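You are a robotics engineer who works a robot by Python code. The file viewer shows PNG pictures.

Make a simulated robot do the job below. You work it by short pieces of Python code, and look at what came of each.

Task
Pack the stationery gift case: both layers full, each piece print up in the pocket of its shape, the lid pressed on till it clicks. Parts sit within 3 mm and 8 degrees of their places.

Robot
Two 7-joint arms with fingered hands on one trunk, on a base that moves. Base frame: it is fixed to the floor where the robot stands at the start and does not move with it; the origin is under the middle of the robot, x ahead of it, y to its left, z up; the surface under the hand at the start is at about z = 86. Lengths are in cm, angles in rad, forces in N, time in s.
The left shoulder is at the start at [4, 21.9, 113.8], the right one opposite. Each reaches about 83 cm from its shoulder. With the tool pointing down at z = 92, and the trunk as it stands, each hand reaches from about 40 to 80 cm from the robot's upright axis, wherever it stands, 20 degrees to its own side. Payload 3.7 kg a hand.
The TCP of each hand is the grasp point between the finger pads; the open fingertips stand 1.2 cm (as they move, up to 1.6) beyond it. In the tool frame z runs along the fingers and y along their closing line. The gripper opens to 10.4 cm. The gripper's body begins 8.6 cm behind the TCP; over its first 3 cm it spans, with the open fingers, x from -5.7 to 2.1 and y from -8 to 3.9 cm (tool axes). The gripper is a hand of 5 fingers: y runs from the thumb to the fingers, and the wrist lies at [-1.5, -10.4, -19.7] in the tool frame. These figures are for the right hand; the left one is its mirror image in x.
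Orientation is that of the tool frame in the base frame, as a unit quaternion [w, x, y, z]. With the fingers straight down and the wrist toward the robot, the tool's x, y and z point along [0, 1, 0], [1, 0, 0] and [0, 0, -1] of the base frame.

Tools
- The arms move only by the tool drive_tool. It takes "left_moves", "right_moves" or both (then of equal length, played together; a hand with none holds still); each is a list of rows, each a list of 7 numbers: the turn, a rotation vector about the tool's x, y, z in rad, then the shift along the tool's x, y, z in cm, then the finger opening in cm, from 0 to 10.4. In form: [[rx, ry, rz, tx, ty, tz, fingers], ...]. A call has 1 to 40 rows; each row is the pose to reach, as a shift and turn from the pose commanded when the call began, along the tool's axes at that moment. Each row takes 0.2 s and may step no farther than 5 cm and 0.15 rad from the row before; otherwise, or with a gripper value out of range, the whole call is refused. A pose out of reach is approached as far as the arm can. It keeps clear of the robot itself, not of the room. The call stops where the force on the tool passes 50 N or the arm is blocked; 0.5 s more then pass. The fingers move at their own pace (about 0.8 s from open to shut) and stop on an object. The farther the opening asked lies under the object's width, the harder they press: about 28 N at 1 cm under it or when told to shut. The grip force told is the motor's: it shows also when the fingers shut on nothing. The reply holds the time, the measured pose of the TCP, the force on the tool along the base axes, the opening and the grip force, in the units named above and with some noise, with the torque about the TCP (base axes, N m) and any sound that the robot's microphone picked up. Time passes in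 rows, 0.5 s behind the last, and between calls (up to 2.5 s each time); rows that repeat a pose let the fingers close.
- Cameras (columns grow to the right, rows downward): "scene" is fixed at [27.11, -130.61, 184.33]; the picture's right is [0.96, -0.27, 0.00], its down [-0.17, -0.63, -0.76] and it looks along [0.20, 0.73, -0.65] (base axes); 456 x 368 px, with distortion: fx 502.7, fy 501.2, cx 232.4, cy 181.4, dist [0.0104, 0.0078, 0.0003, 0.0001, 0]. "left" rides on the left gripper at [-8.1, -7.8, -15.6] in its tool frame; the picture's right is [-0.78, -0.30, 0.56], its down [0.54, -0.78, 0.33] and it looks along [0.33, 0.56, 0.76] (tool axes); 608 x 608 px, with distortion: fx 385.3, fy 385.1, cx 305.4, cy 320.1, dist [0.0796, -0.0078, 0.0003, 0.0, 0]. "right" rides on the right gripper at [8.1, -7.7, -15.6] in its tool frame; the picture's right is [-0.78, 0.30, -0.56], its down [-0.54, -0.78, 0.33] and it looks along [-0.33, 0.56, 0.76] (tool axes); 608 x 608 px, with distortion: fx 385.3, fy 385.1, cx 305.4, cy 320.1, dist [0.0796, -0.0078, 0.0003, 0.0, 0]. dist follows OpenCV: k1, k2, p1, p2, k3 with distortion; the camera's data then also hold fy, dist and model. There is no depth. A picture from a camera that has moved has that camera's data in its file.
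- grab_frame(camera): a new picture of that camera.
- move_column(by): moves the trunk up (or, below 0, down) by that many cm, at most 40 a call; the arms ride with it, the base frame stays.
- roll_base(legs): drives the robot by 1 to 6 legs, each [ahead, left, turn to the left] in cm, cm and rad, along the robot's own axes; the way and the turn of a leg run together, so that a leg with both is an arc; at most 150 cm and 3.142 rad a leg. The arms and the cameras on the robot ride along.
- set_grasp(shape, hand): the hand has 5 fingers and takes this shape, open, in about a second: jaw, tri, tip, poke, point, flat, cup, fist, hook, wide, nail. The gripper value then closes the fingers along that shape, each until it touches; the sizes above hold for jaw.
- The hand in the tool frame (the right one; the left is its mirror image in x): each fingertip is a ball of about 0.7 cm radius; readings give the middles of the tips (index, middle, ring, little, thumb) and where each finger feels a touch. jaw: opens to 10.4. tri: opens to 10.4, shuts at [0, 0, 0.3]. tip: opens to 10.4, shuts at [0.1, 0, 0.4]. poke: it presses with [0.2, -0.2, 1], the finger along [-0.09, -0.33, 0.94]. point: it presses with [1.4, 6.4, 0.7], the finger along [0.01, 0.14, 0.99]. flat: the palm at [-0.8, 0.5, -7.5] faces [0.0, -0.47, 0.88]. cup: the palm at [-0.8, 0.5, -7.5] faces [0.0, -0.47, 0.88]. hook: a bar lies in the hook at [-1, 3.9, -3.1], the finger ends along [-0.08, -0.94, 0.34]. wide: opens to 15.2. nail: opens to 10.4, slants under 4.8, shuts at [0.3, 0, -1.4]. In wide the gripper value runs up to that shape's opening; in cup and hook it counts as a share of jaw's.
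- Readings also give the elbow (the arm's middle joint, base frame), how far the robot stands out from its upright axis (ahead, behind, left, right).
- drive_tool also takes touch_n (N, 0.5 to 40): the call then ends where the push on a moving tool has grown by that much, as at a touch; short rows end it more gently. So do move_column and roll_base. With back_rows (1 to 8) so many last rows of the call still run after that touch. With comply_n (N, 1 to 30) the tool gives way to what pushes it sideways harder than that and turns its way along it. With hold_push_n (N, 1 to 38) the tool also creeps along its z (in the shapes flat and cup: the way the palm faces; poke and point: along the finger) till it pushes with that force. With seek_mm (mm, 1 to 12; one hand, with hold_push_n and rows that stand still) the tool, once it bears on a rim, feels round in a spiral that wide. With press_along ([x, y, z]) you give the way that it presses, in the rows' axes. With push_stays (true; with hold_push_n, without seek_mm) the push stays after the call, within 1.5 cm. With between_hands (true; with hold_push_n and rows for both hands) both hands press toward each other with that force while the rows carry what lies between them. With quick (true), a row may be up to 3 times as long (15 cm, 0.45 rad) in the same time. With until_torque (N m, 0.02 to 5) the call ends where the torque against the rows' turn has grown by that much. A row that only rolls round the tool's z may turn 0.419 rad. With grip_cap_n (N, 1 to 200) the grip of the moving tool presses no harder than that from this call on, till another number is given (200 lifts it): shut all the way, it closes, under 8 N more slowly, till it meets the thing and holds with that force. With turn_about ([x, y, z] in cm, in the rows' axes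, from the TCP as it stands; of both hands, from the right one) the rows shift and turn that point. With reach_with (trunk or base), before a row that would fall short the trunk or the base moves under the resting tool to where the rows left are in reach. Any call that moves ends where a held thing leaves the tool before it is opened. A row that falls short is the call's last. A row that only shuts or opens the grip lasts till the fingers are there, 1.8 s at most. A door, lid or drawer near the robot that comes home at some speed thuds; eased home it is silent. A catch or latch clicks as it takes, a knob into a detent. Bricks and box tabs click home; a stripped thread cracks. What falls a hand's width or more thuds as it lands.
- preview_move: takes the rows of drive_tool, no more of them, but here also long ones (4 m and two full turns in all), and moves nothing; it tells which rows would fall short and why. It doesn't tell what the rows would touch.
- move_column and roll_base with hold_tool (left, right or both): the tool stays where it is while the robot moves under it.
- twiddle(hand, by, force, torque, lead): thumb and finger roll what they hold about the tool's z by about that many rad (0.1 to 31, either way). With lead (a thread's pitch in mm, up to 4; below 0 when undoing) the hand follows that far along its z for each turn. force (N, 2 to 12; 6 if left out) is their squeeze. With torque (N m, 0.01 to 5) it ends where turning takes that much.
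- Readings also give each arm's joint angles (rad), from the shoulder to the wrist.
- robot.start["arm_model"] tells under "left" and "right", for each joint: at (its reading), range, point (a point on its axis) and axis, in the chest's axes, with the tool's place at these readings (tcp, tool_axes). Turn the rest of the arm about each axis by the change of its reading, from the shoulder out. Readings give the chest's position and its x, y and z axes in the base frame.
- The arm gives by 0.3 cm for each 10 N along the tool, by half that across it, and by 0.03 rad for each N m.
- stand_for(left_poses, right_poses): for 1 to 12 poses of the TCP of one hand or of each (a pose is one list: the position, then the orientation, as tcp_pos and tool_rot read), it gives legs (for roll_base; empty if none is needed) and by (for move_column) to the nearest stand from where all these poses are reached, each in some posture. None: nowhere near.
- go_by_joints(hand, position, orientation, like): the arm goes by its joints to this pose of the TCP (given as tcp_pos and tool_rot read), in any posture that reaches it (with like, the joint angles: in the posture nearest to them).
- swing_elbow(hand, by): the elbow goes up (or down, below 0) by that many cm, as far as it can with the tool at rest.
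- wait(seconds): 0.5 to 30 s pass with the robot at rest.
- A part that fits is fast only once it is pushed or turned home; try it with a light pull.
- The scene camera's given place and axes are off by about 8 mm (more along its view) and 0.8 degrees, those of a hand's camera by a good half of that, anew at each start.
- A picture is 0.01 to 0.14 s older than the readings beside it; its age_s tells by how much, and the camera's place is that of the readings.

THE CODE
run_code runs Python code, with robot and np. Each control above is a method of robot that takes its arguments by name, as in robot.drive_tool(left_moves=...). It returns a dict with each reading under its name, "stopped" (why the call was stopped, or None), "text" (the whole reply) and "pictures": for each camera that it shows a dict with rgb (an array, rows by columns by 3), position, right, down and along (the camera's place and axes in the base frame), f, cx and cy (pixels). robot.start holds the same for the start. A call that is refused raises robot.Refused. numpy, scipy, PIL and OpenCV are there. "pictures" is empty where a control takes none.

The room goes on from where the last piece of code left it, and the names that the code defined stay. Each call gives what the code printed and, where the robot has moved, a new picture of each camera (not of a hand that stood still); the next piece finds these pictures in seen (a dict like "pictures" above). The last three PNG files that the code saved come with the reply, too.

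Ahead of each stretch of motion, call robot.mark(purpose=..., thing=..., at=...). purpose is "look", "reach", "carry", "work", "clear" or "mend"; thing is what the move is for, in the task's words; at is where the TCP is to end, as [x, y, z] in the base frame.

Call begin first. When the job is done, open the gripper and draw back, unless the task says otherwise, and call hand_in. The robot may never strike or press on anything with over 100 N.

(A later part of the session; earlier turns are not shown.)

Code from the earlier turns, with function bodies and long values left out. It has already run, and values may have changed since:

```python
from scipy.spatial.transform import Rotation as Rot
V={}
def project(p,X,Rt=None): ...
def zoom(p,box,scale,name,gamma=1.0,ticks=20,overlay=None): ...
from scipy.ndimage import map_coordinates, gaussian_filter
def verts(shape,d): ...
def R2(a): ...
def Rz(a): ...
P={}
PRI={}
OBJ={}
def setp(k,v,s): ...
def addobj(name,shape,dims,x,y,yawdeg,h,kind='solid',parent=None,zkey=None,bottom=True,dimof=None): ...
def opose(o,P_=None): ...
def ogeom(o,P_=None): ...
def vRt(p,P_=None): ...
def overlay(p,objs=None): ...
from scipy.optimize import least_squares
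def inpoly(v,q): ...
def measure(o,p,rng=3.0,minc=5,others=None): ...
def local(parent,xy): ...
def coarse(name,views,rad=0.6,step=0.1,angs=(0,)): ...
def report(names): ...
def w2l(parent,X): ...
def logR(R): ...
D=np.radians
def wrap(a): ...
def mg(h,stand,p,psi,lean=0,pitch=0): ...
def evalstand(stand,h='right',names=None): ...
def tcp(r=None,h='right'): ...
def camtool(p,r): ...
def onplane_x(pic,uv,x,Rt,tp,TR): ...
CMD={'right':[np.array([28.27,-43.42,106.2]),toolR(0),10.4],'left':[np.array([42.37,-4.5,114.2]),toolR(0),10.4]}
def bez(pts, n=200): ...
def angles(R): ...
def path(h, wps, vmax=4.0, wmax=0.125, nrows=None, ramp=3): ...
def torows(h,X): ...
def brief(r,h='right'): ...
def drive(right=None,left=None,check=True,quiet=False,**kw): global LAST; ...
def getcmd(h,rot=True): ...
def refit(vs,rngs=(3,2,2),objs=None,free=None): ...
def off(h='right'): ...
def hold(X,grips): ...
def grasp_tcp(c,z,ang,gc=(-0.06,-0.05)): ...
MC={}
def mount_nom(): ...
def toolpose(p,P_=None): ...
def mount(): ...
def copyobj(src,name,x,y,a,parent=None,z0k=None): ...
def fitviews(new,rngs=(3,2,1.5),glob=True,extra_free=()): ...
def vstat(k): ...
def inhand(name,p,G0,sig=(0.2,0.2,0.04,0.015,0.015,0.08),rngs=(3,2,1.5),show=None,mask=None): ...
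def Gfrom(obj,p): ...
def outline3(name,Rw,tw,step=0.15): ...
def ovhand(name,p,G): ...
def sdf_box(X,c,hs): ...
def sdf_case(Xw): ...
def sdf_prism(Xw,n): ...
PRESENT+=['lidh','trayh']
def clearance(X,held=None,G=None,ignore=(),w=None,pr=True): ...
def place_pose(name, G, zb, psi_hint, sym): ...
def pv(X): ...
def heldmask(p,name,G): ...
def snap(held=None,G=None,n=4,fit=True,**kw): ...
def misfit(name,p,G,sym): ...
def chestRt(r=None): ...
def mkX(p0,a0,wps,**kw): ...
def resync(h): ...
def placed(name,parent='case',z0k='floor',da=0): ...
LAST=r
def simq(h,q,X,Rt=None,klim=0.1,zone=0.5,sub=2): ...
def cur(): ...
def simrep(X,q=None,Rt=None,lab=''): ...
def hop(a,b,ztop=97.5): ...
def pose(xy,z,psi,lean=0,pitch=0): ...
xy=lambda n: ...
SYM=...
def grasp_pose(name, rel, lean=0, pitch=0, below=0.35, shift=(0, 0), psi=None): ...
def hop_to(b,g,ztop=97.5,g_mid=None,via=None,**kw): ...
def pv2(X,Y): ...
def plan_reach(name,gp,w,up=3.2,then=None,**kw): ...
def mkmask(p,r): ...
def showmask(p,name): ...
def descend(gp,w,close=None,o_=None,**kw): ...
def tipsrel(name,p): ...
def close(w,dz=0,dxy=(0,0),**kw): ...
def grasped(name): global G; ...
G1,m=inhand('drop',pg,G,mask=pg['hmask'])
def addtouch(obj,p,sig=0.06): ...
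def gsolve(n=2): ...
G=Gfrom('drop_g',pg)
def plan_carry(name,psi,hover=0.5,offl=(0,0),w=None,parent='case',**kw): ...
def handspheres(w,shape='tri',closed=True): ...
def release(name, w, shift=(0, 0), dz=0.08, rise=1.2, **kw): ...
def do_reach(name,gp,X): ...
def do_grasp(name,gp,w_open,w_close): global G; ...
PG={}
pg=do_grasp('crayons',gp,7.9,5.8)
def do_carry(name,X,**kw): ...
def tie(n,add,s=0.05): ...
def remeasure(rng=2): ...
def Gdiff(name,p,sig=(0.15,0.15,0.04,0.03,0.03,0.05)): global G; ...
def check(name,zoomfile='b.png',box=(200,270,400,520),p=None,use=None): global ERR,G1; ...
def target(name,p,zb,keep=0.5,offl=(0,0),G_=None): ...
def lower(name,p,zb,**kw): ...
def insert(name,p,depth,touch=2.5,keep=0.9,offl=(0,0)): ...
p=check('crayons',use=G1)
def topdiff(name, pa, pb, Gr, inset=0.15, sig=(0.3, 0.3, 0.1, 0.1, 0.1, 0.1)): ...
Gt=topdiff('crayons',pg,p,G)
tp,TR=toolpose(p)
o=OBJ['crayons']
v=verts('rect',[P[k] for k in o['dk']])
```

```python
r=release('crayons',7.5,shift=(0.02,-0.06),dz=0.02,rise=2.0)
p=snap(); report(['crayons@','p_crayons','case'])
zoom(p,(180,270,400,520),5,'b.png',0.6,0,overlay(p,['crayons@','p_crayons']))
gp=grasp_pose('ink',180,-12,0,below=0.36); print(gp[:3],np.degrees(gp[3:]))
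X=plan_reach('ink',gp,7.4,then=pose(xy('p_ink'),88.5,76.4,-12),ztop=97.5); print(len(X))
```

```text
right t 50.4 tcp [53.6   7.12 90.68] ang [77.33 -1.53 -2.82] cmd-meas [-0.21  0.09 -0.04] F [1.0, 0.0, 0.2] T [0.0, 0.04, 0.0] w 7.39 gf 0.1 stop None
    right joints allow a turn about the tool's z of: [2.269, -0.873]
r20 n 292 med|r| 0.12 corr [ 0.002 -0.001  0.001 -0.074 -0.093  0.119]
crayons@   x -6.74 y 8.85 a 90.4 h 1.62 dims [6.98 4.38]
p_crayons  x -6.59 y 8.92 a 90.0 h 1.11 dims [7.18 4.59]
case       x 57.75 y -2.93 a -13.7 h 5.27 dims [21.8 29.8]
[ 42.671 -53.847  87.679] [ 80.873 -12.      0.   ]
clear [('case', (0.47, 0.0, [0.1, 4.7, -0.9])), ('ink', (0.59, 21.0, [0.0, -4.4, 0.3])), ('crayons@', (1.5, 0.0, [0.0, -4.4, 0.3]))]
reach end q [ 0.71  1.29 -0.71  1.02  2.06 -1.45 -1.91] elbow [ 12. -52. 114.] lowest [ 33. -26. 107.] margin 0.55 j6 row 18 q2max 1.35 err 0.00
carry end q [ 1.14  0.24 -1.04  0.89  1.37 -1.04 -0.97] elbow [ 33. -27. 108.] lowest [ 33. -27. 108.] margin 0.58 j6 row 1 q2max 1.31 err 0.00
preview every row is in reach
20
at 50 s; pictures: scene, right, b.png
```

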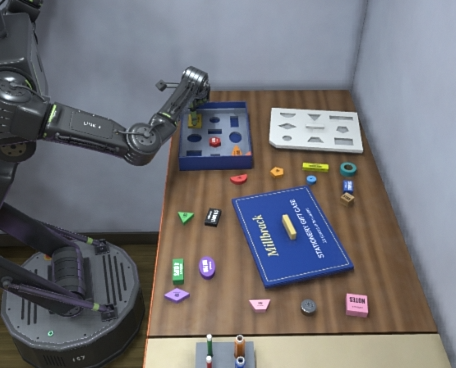

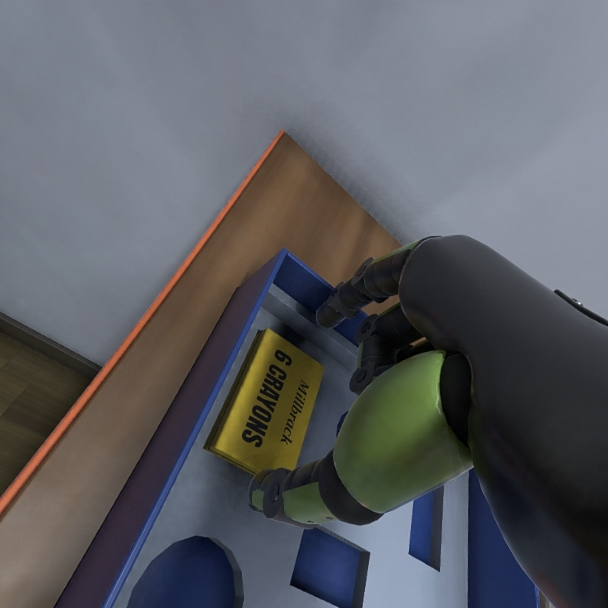

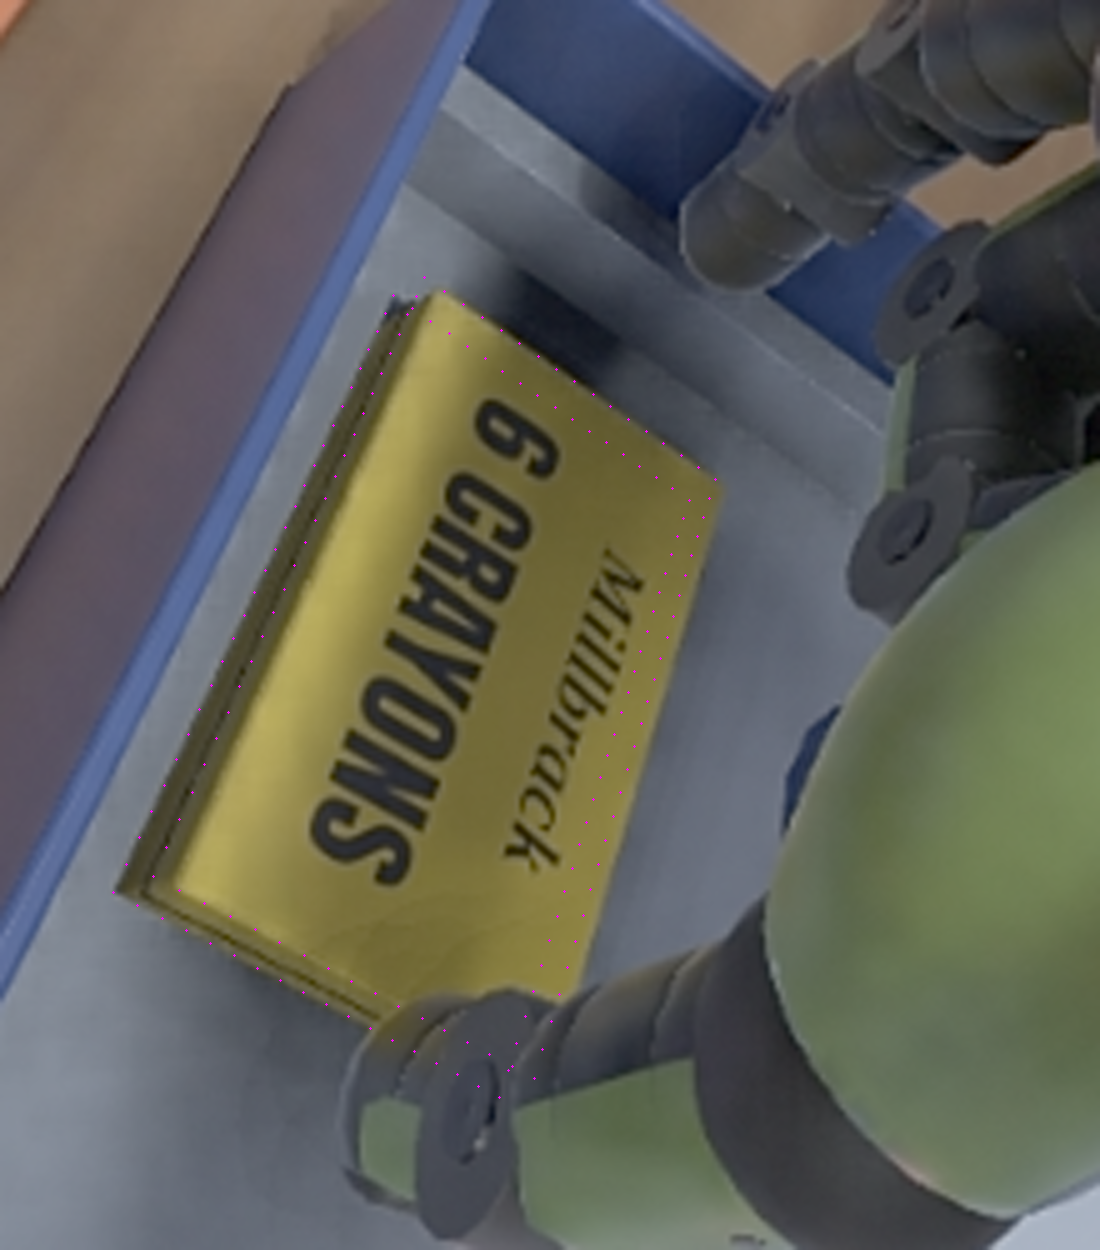

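```python
def featimg(p):
    if 'F' not in p:
        L=np.log(gaussian_filter(p['img'].mean(2),0.7)+8); p['F']=L-gaussian_filter(L,3.5)
    return p['F']
def toppts(name,inset=0.15):
    o=OBJ[name]; v=verts(o['shape'],[P[k] for k in o['dk']]); e=np.roll(v,-1,0)-v; nr=np.c_[e[:,1],-e[:,0]]; nr/=np.linalg.norm(nr,axis=1)[:,None]
    g=np.mgrid[-4:4:0.04,-3:3:0.04].reshape(2,-1).T; g=g[(g@nr.T-(nr*v).sum(1)).max(1)<-inset]; return np.c_[g,np.full(len(g),P[o['hk']])]
def verify(name,p,inset=0.15):
    pg=PG[name]; X=toppts(name,inset); cg,ag=opose(OBJ[name+'_g']); ua=project(pg,X@Rz(ag).T+np.r_[cg,P['zt']],vRt(pg))
    c,a=opose(OBJ['p_'+name]); o=OBJ[name+'@']; z0=ogeom(o)[1]; best=None; Rt=vRt(p); ins=lambda m,u:m[np.clip(np.round(u[:,1]),0,607).astype(int),np.clip(np.round(u[:,0]),0,607).astype(int)]
    ok=~ins(pg['hmask'],ua); X=X[ok]; ua=ua[ok]; A=map_coordinates(featimg(pg),[ua[:,1],ua[:,0]],order=1); Fb=featimg(p); n=SYM[name] if SYM[name]<20 else 72
    def uvs(d,a0,X): return project(p,(X@Rot.from_rotvec(d[3:6]).as_matrix().T+d[:3])@Rz(a0).T+np.r_[c,z0],Rt)
    for k in range(n):
        for dx in np.arange(-0.3,0.31,0.1):
            for dy in np.arange(-0.3,0.31,0.1):
                d=np.r_[dx,dy,0,0,0,0]; u=uvs(d,a+2*np.pi*k/n,X[::5]); m=~ins(p['hmask'],u)
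                if m.sum()<50: continue
                cc=np.corrcoef(A[::5][m],map_coordinates(Fb,[u[m,1],u[m,0]],order=1))[0,1]
                if best is None or cc>best[0]: best=(cc,a+2*np.pi*k/n,d)
    cc,a0,d=best; m=~ins(p['hmask'],uvs(d,a0,X)); X=X[m]; A=A[m]; sc=A.std()
    def f(x):
        u=uvs(x,a0,X); return np.r_[(map_coordinates(Fb,[u[:,1],u[:,0]],order=1)*x[6]-A)/sc,x[:6]/np.array([.3,.3,.3,.1,.1,.1])]
    s=least_squares(f,np.r_[d,1],x_scale=np.r_[.1,.1,.1,.02,.02,.02,1]); d=s.x
    print('verify',name,'xyz',d[:3].round(2),'tilt,yaw',np.degrees(d[3:6]).round(1),'rms %.2f'%np.sqrt(np.mean(s.fun[:-6]**2)))
    return d,a0
d,a0=verify('crayons',p)
setp('crayons@.x',-6.6,0.1); setp('crayons@.y',8.92,0.1); setp('crayons@.a',D(90),0.02); coarse('crayons@',[p['name']],0.2,0.04); fitviews([p['name']],(1.5,1.5)); report(['crayons@'])
def placed(name,parent='case',z0k='floor',da=0):
    pk='p_'+name; q=copyobj(name,name+'@',P[pk+'.x'],P[pk+'.y'],P[pk+'.a']+da,parent=parent,z0k=z0k); q['bottom']=False; q['skip']=True
    if pk in PRESENT: PRESENT.remove(pk)
    PRESENT.append(name+'@')
zoom(p,(180,270,400,520),5,'b.png',0.6,0,overlay(p,['crayons@']));
```

```text
verify crayons xyz [ 0.04  0.02 -0.03] tilt,yaw [-0.5  0.3  0.6] rms 0.22
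crayons@   x -6.54 y 8.86 a 90.6 h 1.62 dims [6.98 4.37]
at 50 s; pictures: b.png
```

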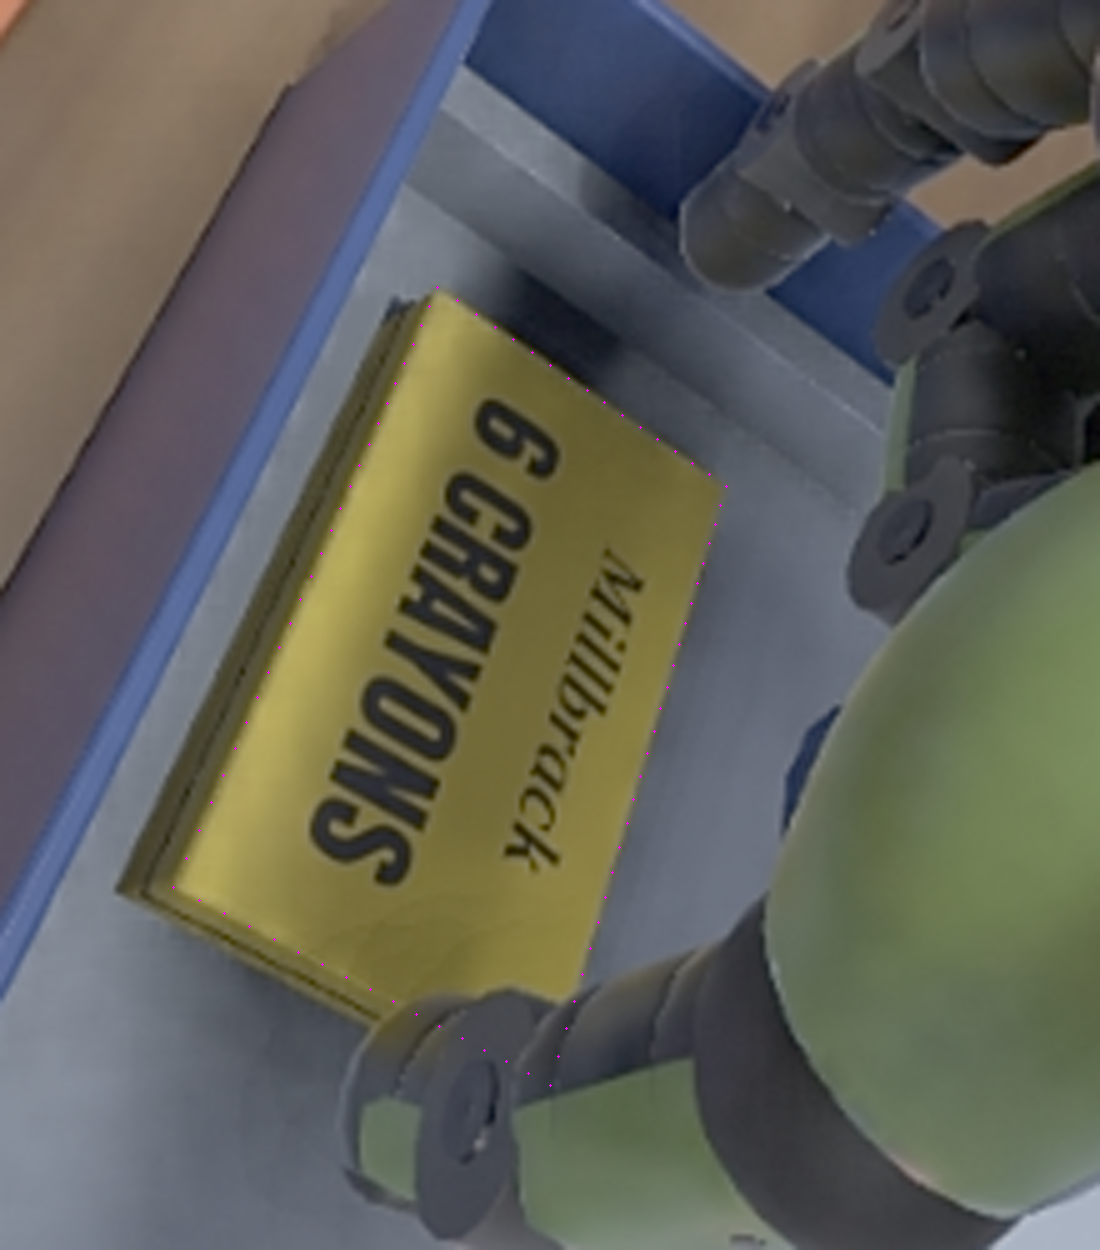

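```python
def settle(name,p):
    d,a0=verify(name,p); o=OBJ[name+'@']; par=o['parent']; c=opose(OBJ['p_'+name])[0]+R2(a0)@d[:2]; l=local(par,c)
    setp(name+'@.x',l[0],0.07); setp(name+'@.y',l[1],0.07); setp(name+'@.a',a0+d[5]-P[par+'.a'],0.02 if o['shape']!='circ' else 1e-4); o['skip']=False
    fitviews([p['name']],(1.5,1.2)); report([name+'@','p_'+name])
    zoom(p,(180,270,400,520),4,'b.png',0.6,0,overlay(p,[name+'@']))
import inspect
addobj('rim','rect',[21.2,29.2],0,0,0,5.27,kind='pocket',parent='case',zkey='rim.h')
for k,s in(('rim.x',0.03),('rim.y',0.03),('rim.a',0.001),('rim.h',0.1),('rim.d0',0.1),('rim.d1',0.1)): PRI[k]=(P[k],s)
_measure=measure
def measure(o,p,rng=3.0,minc=5,others=None):
    if o['name']!='rim': return _measure(o,p,rng,minc,others)
    sv=OBJ.pop('case')
    try: m=_measure(o,p,min(rng,2.5),minc,[])
    finally: OBJ['case']=sv
    if m: 
        i=np.arange(0,len(m['w']),3); m.update({k:m[k][i] for k in('s','uv','nr','w')})
    return m
PRESENT.append('rim')
for k in MC:
    if V[k]['cam']=='right':
        V[k]['objs'].append('rim'); m=measure(OBJ['rim'],V[k],2.5)
        if m and k not in('right0',) and len(m['w'])>10 and abs(V[k]['Rt'][1][1])<25: MC[k].append(m)
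        else: V[k]['objs'].remove('rim')
gsolve(2); remeasure(1.5); gsolve(1); report(['rim']); print(P['ins.h'],P['zt'])
p=do_reach('ink',gp,X)
```

```text
rim        x -0.01 y 0.07 a 0.0 h 5.21 dims [21.12 29.36]
1.1102701643912778 86.17406269376363
right t 55.6 tcp [ 42.65 -53.88  90.94] ang [ 80.76 -12.09  -0.06] cmd-meas [ 0.02  0.03 -0.06] F [-0.8, -0.1, 0.2] T [0.01, 0.01, -0.01] w 7.22 gf 0.0 stop None
    right joints allow a turn about the tool's z of: [1.92, -1.396]
[0.705, 1.306, -0.714, 1.059, 2.07, -1.436, -1.892] [11.17, -52.09, 113.76]
r21 n 890 med|r| 0.20 corr [-0.001  0.001 -0.     0.035  0.063  0.046]
ink        x 42.74 y -53.90 a -99.0 h 1.51 dims [6.09 3.87]
at 56 s; pictures: scene, right, a.png
```

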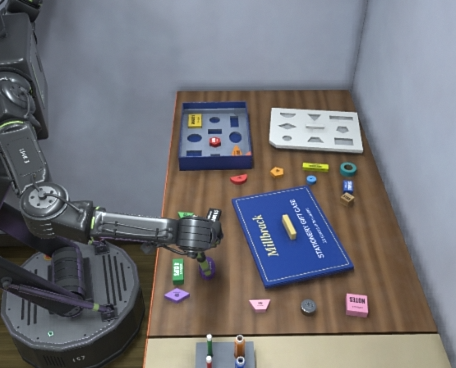

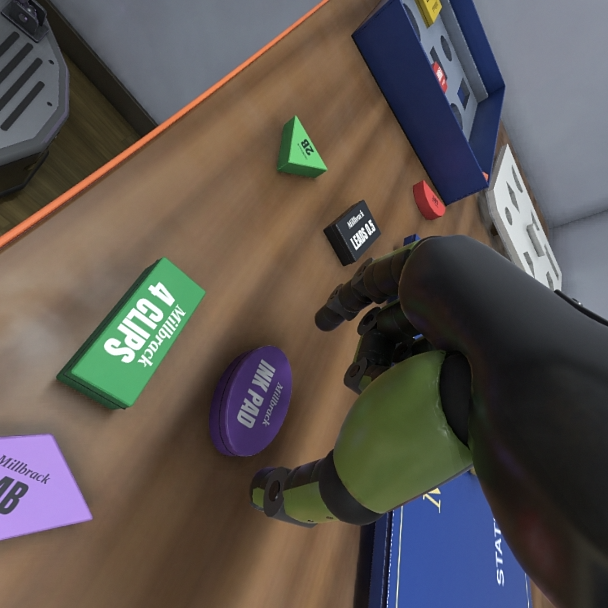

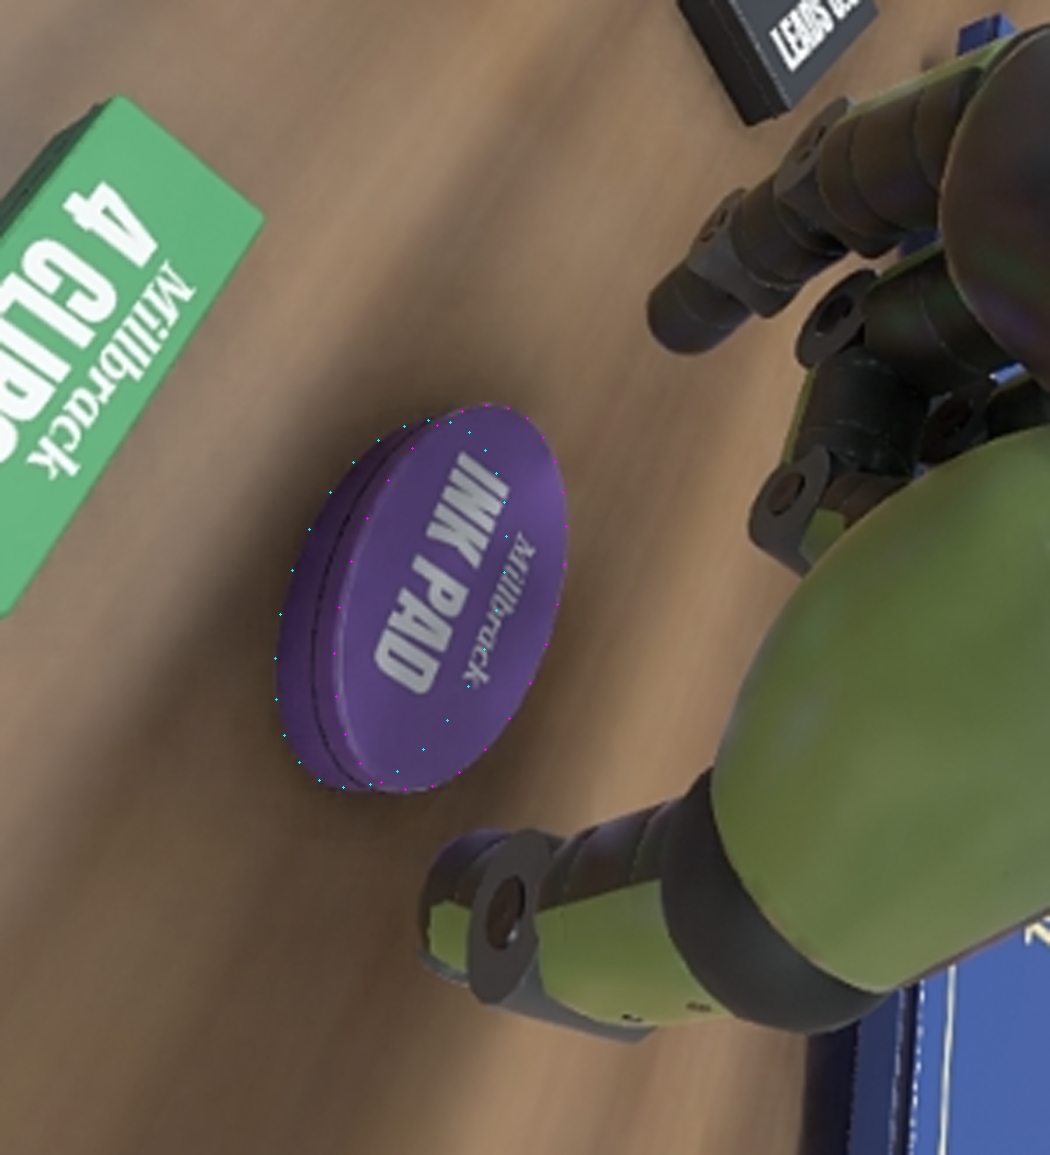

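```python
gp=grasp_pose('ink',180,-12,0,below=0.38)
pg=do_grasp('ink',gp,7.0,4.9)
X=plan_carry('ink',76,hover=0.5,w=5.7)
```

```text
right t 58.1 tcp [ 42.74 -53.87  87.67] ang [ 80.76 -12.09  -0.06] cmd-meas [-0.07  0.03 -0.09] F [0.5, 0.1, -0.1] T [0.01, -0.02, 0.01] w 5.67 gf 9.9 stop None
    right_mean force: [0.17, 0.03, 0.21]
    right_touch: [[-0.04, 3.0, 0.39], -, -, -, [-0.14, -3.23, 0.39]]
    right joints allow a turn about the tool's z of: [1.92, -1.396]
r22 n 990 med|r| 0.19 corr [ 0.     0.001  0.001 -0.037 -0.038 -0.001]
ink        x 42.74 y -53.89 a -98.8 h 1.51 dims [6.1  3.89]
ink_g      x 42.80 y -54.01 a -97.6 h 1.51 dims [6.1  3.89]
G [ 0.239 -0.193  1.508] tips [[-3.63, 0.09, -0.28], [0.17, -0.4, 5.53], [3.51, -0.12, -0.27]]
touch res [ 0.15 -0.01]
target [64.123 -4.318 89.26 ] [ 74.803 -12.016  -0.15 ] 18
clear [('drop@', (1.44, 18.0, [0.0, -3.6, 0.3])), ('case', (1.74, 18.0, [-2.7, 2.6, -3.2]))]
seated: clear [('drop@', (1.06, 0.0, [0.0, -3.9, -0.5])), ('case', (1.3, 0.0, [-4.4, 1.9, -4.2]))]
carry end q [ 1.15  0.23 -1.04  0.91  1.34 -1.04 -0.91] elbow [ 33. -28. 108.] lowest [ 33. -28. 108.] margin 0.58 j6 row 1 q2max 1.31 err 0.00
preview every row is in reach
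at 58 s; pictures: scene, right, a.png
```

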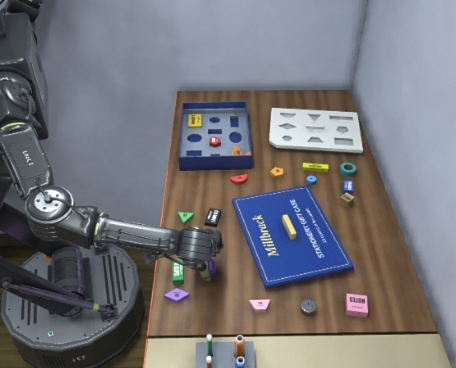

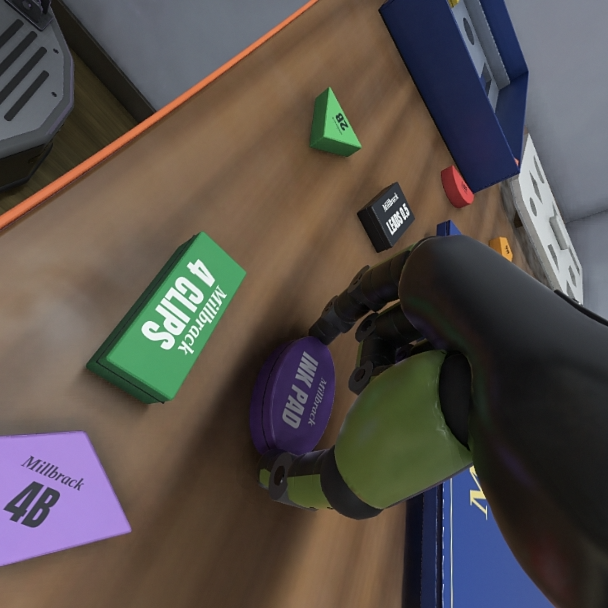

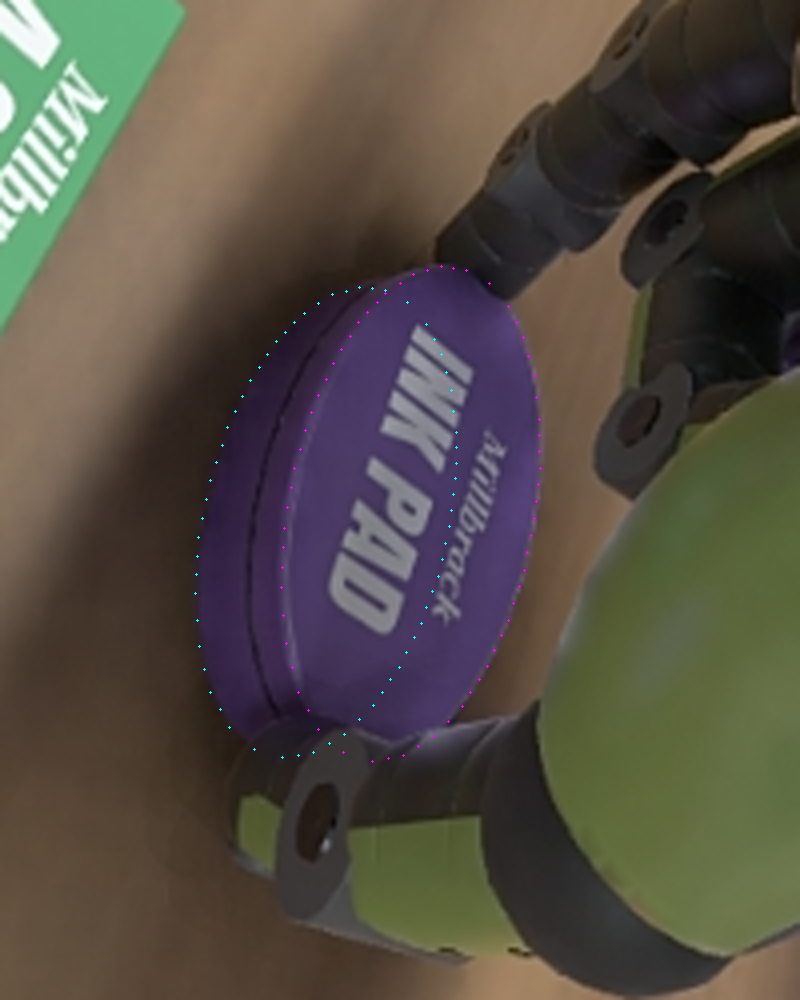

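```python
def topdiff(name,pa,pb,Gr,inset=0.15,sig=(0.2,0.2,0.05,0.05,0.05,0.1)):
    X=toppts(name,inset); Rm,tm=mount(); Fa,Fb=featimg(pa),featimg(pb)
    def uvs(d): return project(pa,(X@Rot.from_rotvec(d[3:]).as_matrix().T+d[:3])@Gr[0].T+Gr[1],(Rm,tm))
    u0=uvs(np.zeros(6)); mk=(pa['hmask']|pb['hmask'])[np.round(u0[:,1]).astype(int),np.round(u0[:,0]).astype(int)]; X=X[~mk]; u0=u0[~mk]
    a=map_coordinates(Fa,[u0[:,1],u0[:,0]],order=1); sc=a.std()
    def f(x):
        u=uvs(x[:6]); return np.r_[(map_coordinates(Fb,[u[:,1],u[:,0]],order=1)*x[6]-a)/sc,x[:6]/np.array(sig)]
    s=least_squares(f,np.r_[np.zeros(6),1],x_scale=np.r_[.1,.1,.1,.02,.02,.02,1]); d=s.x
    print('topdiff',d[:3].round(3),np.degrees(d[3:6]).round(2),'rms %.2f'%np.sqrt(np.mean(s.fun[:-6]**2)))
    return Gr[0]@Rot.from_rotvec(d[3:6]).as_matrix(),Gr[1]+Gr[0]@d[:3]
def gavg(a,b,w=0.5): return a[0]@Rot.from_rotvec(w*logR(a[0].T@b[0])).as_matrix(),a[1]*(1-w)+b[1]*w
def check(name,zoomfile='b.png',box=(200,270,400,520),p=None,inside=False,wt=0.6):
    global G1,G
    if p is None: p=snap(name,G,rngs=(5,3,2,1.5))
    G=Gfrom(name+'_g',PG[name]); Gt=topdiff(name,PG[name],p,G)
    L=[('pick',G),('print',Gt)]; G1=Gt
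    if not inside: Ge=Gdiff(name,p); G1=gavg(Ge,Gt,wt); L+=[('edge',Ge)]
    for lab,g in L:
        e,da,tl=misfit(name,p,g,SYM[name] if SYM[name]<20 else 3600); print('   %-5s'%lab,'case axes',(R2(-P['case.a'])@e[:2]).round(3),'z %.2f'%e[2],'yaw %.2f'%np.degrees(da),'tilt',tl.round(2))
    p['tp']=toolpose(p)[0]; print('   cmd-cam',(CMD['right'][0]-p['tp']).round(3),np.degrees(angles(CMD['right'][1])-angles(toolpose(p)[1])).round(2))
    zoom(p,box,4,zoomfile,0.65,0,overlay(p,['p_'+name])+ovhand(name,p,G1)); return p
p=do_carry('ink',X)
```

```text
right t 62.7 tcp [64.14 -4.38 89.07] ang [ 74.97 -12.26  -0.11] cmd-meas [-0.02  0.06  0.19] F [-0.3, -0.6, -1.0] T [-0.02, 0.0, -0.01] w 5.65 gf 9.8 stop None
    right_touch: [[-0.08, 2.96, 0.49], -, -, -, [-0.01, -3.15, 0.35]]
    right joints allow a turn about the tool's z of: [2.618, -0.349]
[1.147, 0.243, -1.045, 0.93, 1.335, -1.035, -0.906] [32.82, -27.71, 108.45]
r23 n 891 med|r| 0.11 corr [-0.001  0.001 -0.001 -0.009  0.04   0.01 ]
topdiff [ 0.009  0.013 -0.024] [-0.08  0.32 -0.96] rms 0.24
inhand ink d [ 0.001  0.019 -0.003] [0.99 0.06 0.68] n 99 med 0.23
inhand ink d [ 0.014  0.017 -0.002] [ 0.98 -0.05 -0.64] n 101 med 0.22
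   pick  case axes [0.109 0.007] z 0.42 yaw 0.11 tilt [-0.18  0.22]
   print case axes [ 0.123 -0.002] z 0.40 yaw -0.84 tilt [-0.18 -0.11]
   edge  case axes [ 0.106 -0.006] z 0.43 yaw -1.21 tilt [-0.15  0.32]
   cmd-cam [-0.091  0.014  0.077] [-0.11  0.22 -0.17]
p_ink      x 6.60 y -0.00 a 90.0 h 1.10 dims [6.32 4.11]
at 63 s; pictures: scene, right, b.png
```

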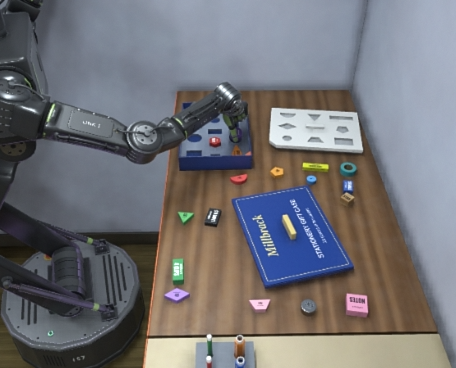

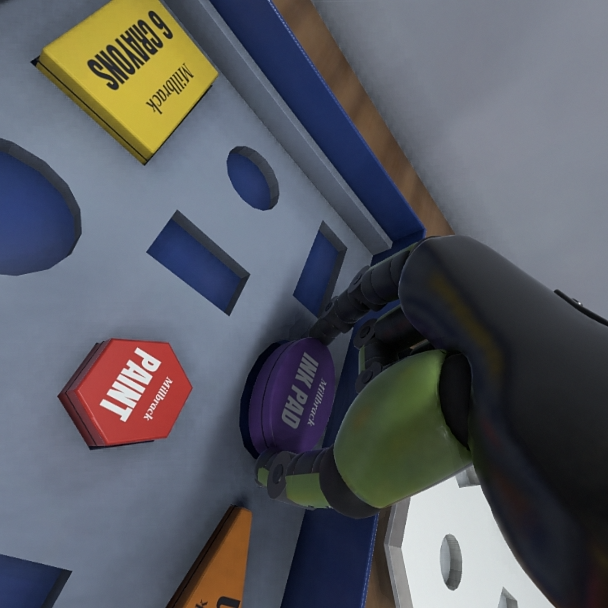

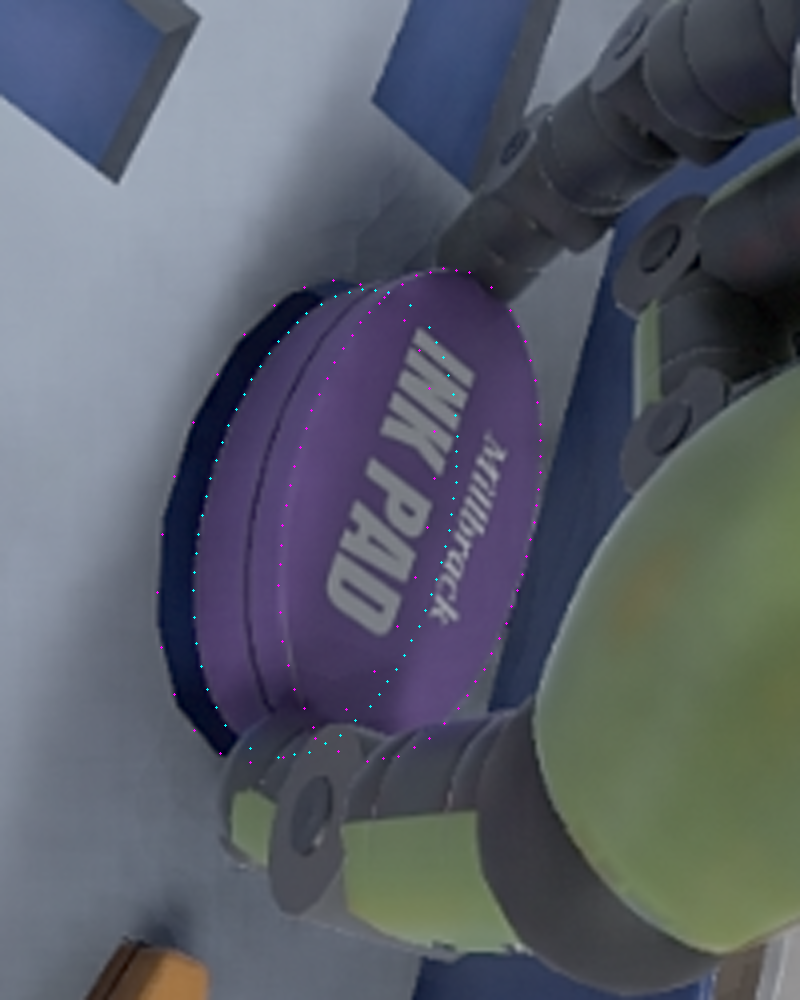

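```python
def insert(name,p,depth,touch=2.5,keep=0.7,offl=(0,0)):
    a=cur(); T,an=target(name,p,0,keep=keep,offl=offl)
    an=an+keep*wrap(a[3:6]-angles(toolpose(p)[1]))*0.5
    z0=a[2]; z1=T[2]-depth; n=int(np.ceil((z0-z1-0.12)/0.22))+1; zs=np.linspace(z0-0.12,z1,n)
    if np.linalg.norm(T[:2]-a[:2])>0.05: zs=np.r_[z0-0.02,zs]
    X=np.array([np.r_[T[:2],z,an,a[6]] for z in zs]); print('shift',(T[:2]-a[:2]).round(3),np.degrees(an-a[3:6]).round(2),'down',round(z0-z1,2))
    return drive(X,check=False,touch_n=touch)
r=insert('ink',p,0.36)
p=check('ink',inside=True)
```

```text
shift [-0.084  0.024] [1.06 0.04 0.1 ] down 0.79
right t 64.6 tcp [63.98 -4.42 88.4 ] ang [ 76.01 -12.02  -0.09] cmd-meas [0.06 0.13 0.07] F [-1.2, 0.0, 1.0] T [-0.03, 0.01, -0.01] w 5.53 gf 10.1 stop None
    right_touch: [[-0.13, 3.01, 0.38], -, -, -, [-0.02, -3.23, 0.4]]
    right joints allow a turn about the tool's z of: [2.618, -0.349]
r24 n 838 med|r| 0.12 corr [-0.001  0.001  0.001  0.006 -0.002  0.038]
topdiff [0.    0.032 0.002] [ 0.05 -0.02 -0.81] rms 0.23
   pick  case axes [-0.087  0.014] z -0.30 yaw 1.14 tilt [-0.13  0.18]
   print case axes [-0.055  0.014] z -0.30 yaw 0.34 tilt [-0.17  0.21]
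   cmd-cam [ 0.021 -0.011  0.006] [-0.07  0.19 -0.05]
at 65 s; pictures: scene, right, b.png
```

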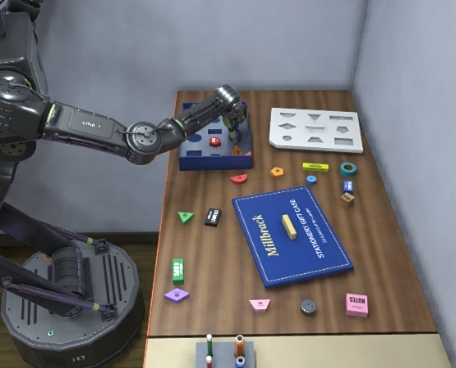

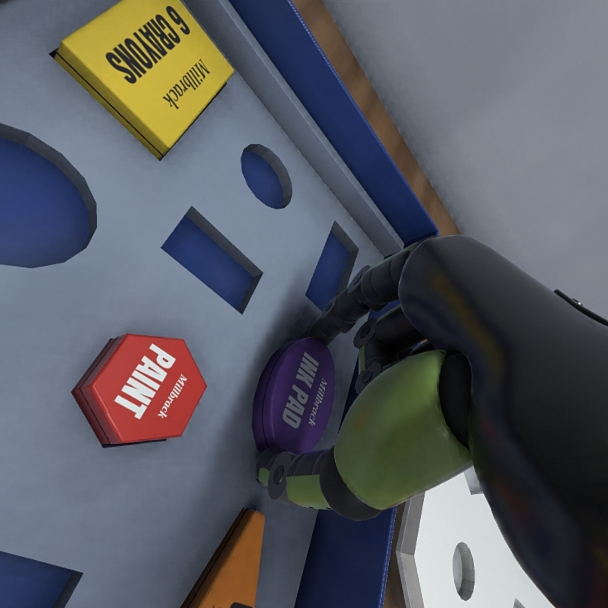

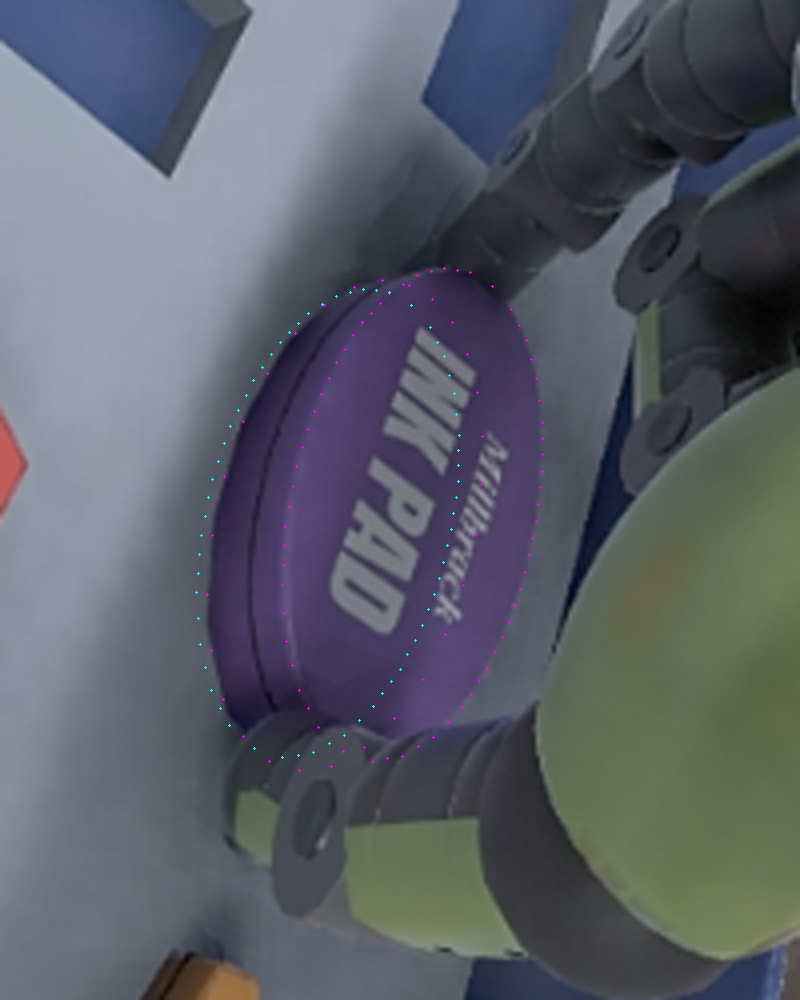

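```python
r=release('ink',6.7,rise=2.0)
p=snap(); settle('ink',p)
gp=grasp_pose('clips',180,-15,-1.5,below=0.45); print(gp[:3],np.degrees(gp[3:]))
X=plan_reach('clips',gp,7.6,then=pose(xy('p_clips'),88.5,76.4,-15),ztop=97.5); print(len(X))
```

```text
right t 66.4 tcp [64.15 -4.33 90.5 ] ang [ 75.9  -12.02  -0.1 ] cmd-meas [-0.11  0.04  0.05] F [0.4, 0.0, 0.4] T [-0.01, 0.0, 0.03] w 6.78 gf 0.1 stop None
    right joints allow a turn about the tool's z of: [2.618, -0.349]
r25 n 858 med|r| 0.10 corr [-0.002  0.002 -0.001 -0.099 -0.005  0.017]
verify ink xyz [ 0.01 -0.    0.02] tilt,yaw [-0.1 -0.   1.2] rms 0.20
ink@       x 6.60 y -0.01 a 270.9 h 1.50 dims [6.11 3.89]
p_ink      x 6.60 y -0.00 a 90.0 h 1.10 dims [6.32 4.11]
[ 35.729 -53.187  87.8  ] [ 79.309 -15.     -1.5  ]
clear [('rhomb', (-0.01, 19.0, [0.0, -4.6, -0.1])), ('clips', (0.58, 19.0, [0.0, -4.5, 0.3])), ('ink@', (1.72, 0.0, [0.0, -4.0, 0.3]))]
reach end q [ 0.48  1.65 -0.92  1.36  2.53 -1.13 -2.11] elbow [  5. -53. 122.] lowest [ 33. -28. 109.] margin 0.33 j5 row 17 q2max 1.68 err 0.00
carry end q [ 1.21 -0.05 -1.04  0.57  1.29 -0.94 -1.02] elbow [ 34. -19. 110.] lowest [ 29. -39. 109.] margin 0.33 j5 row 0 q2max 1.65 err 0.00
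preview every row is in reach
18
at 66 s; pictures: scene, right, b.png
```

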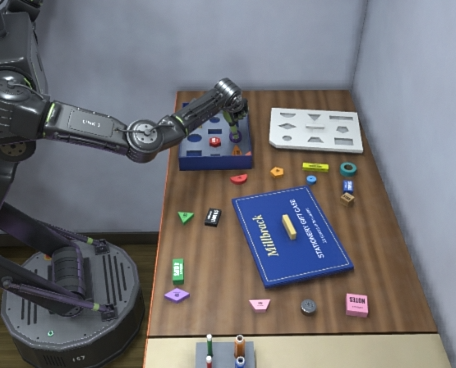

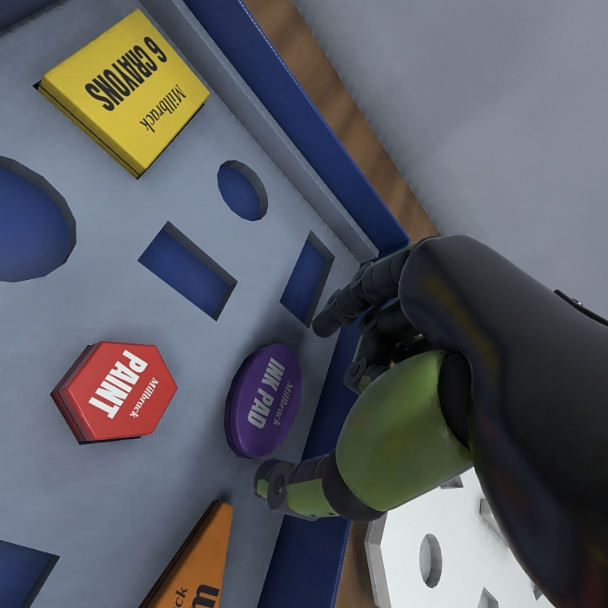

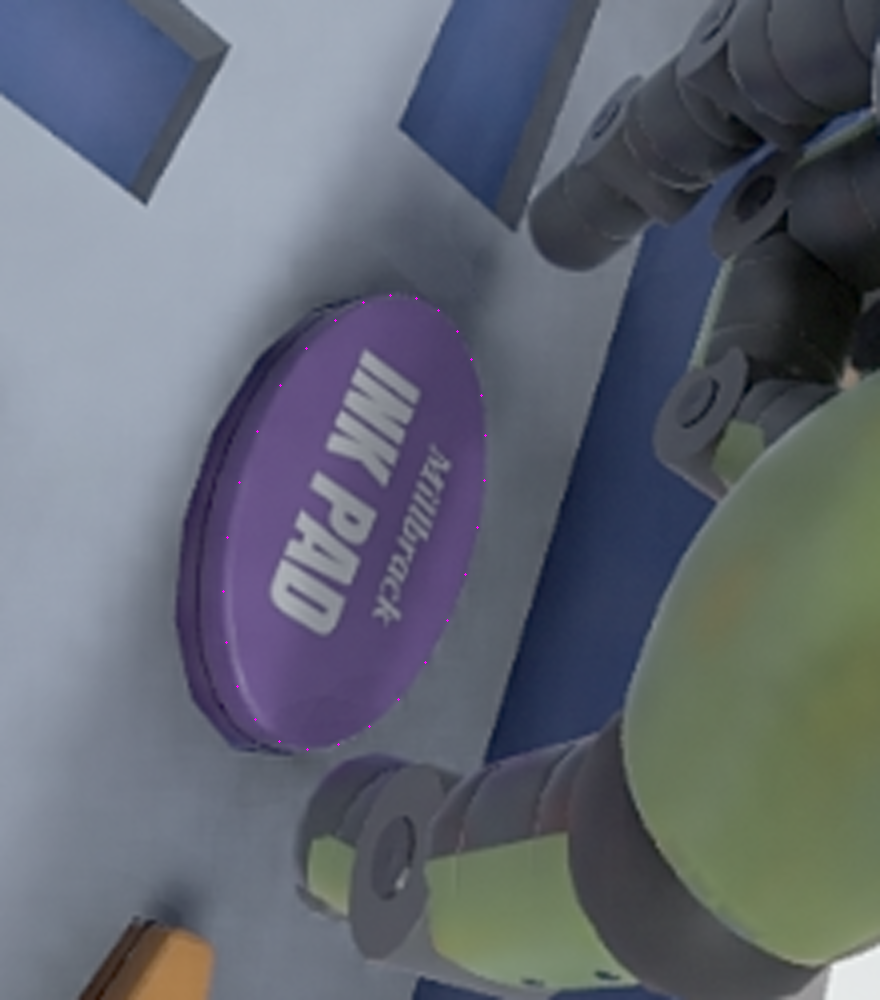

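```python
gp=grasp_pose('clips',180,-15,0,below=0.38,shift=(-0.08,0.25)); print(gp[:3],np.degrees(gp[3:]))
X=plan_reach('clips',gp,7.15,then=pose(xy('p_clips'),88.5,76.4,-15),ztop=97.5); print(len(X))
p=do_reach('clips',gp,X); print(LAST['right_fingertips'])
```

```text
[ 35.991 -53.146  87.869] [ 79.309 -15.      0.   ]
clear [('clips', (0.27, 19.0, [0.0, -4.3, 0.3])), ('rhomb', (0.4, 19.0, [0.0, -4.4, -0.1])), ('ink@', (1.72, 0.0, [0.0, -4.0, 0.3]))]
reach end q [ 0.5   1.65 -0.92  1.38  2.49 -1.11 -2.08] elbow [  5. -53. 122.] lowest [ 33. -28. 109.] margin 0.37 j5 row 17 q2max 1.67 err 0.00
carry end q [ 1.21 -0.05 -1.03  0.57  1.29 -0.94 -1.02] elbow [ 34. -19. 110.] lowest [ 29. -39. 109.] margin 0.35 j2 row 20 q2max 1.65 err 0.00
preview every row is in reach
18
right t 70.5 tcp [ 35.98 -53.27  91.13] ang [ 79.11 -15.    -0.04] cmd-meas [ 0.01  0.12 -0.06] F [0.1, 0.5, -0.4] T [-0.01, -0.01, 0.01] w 7.11 gf 0.0 stop None
    right joints allow a turn about the tool's z of: [1.745, -1.745]
[0.497, 1.656, -0.915, 1.398, 2.48, -1.107, -2.059] [4.74, -53.62, 121.57]
r26 n 707 med|r| 0.21 corr [ 0.002  0.001 -0.001  0.021  0.024  0.122]
clips      x 35.80 y -53.25 a -100.7 h 1.82 dims [6.35 2.57]
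[[0.02, 4.2, 0.32], [-0.88, -0.41, -4.71], [-2.44, -0.77, -5.53], [-3.61, -0.88, -6.23], [-0.04, -4.36, 0.39]]
at 70 s; pictures: scene, right, a.png
```

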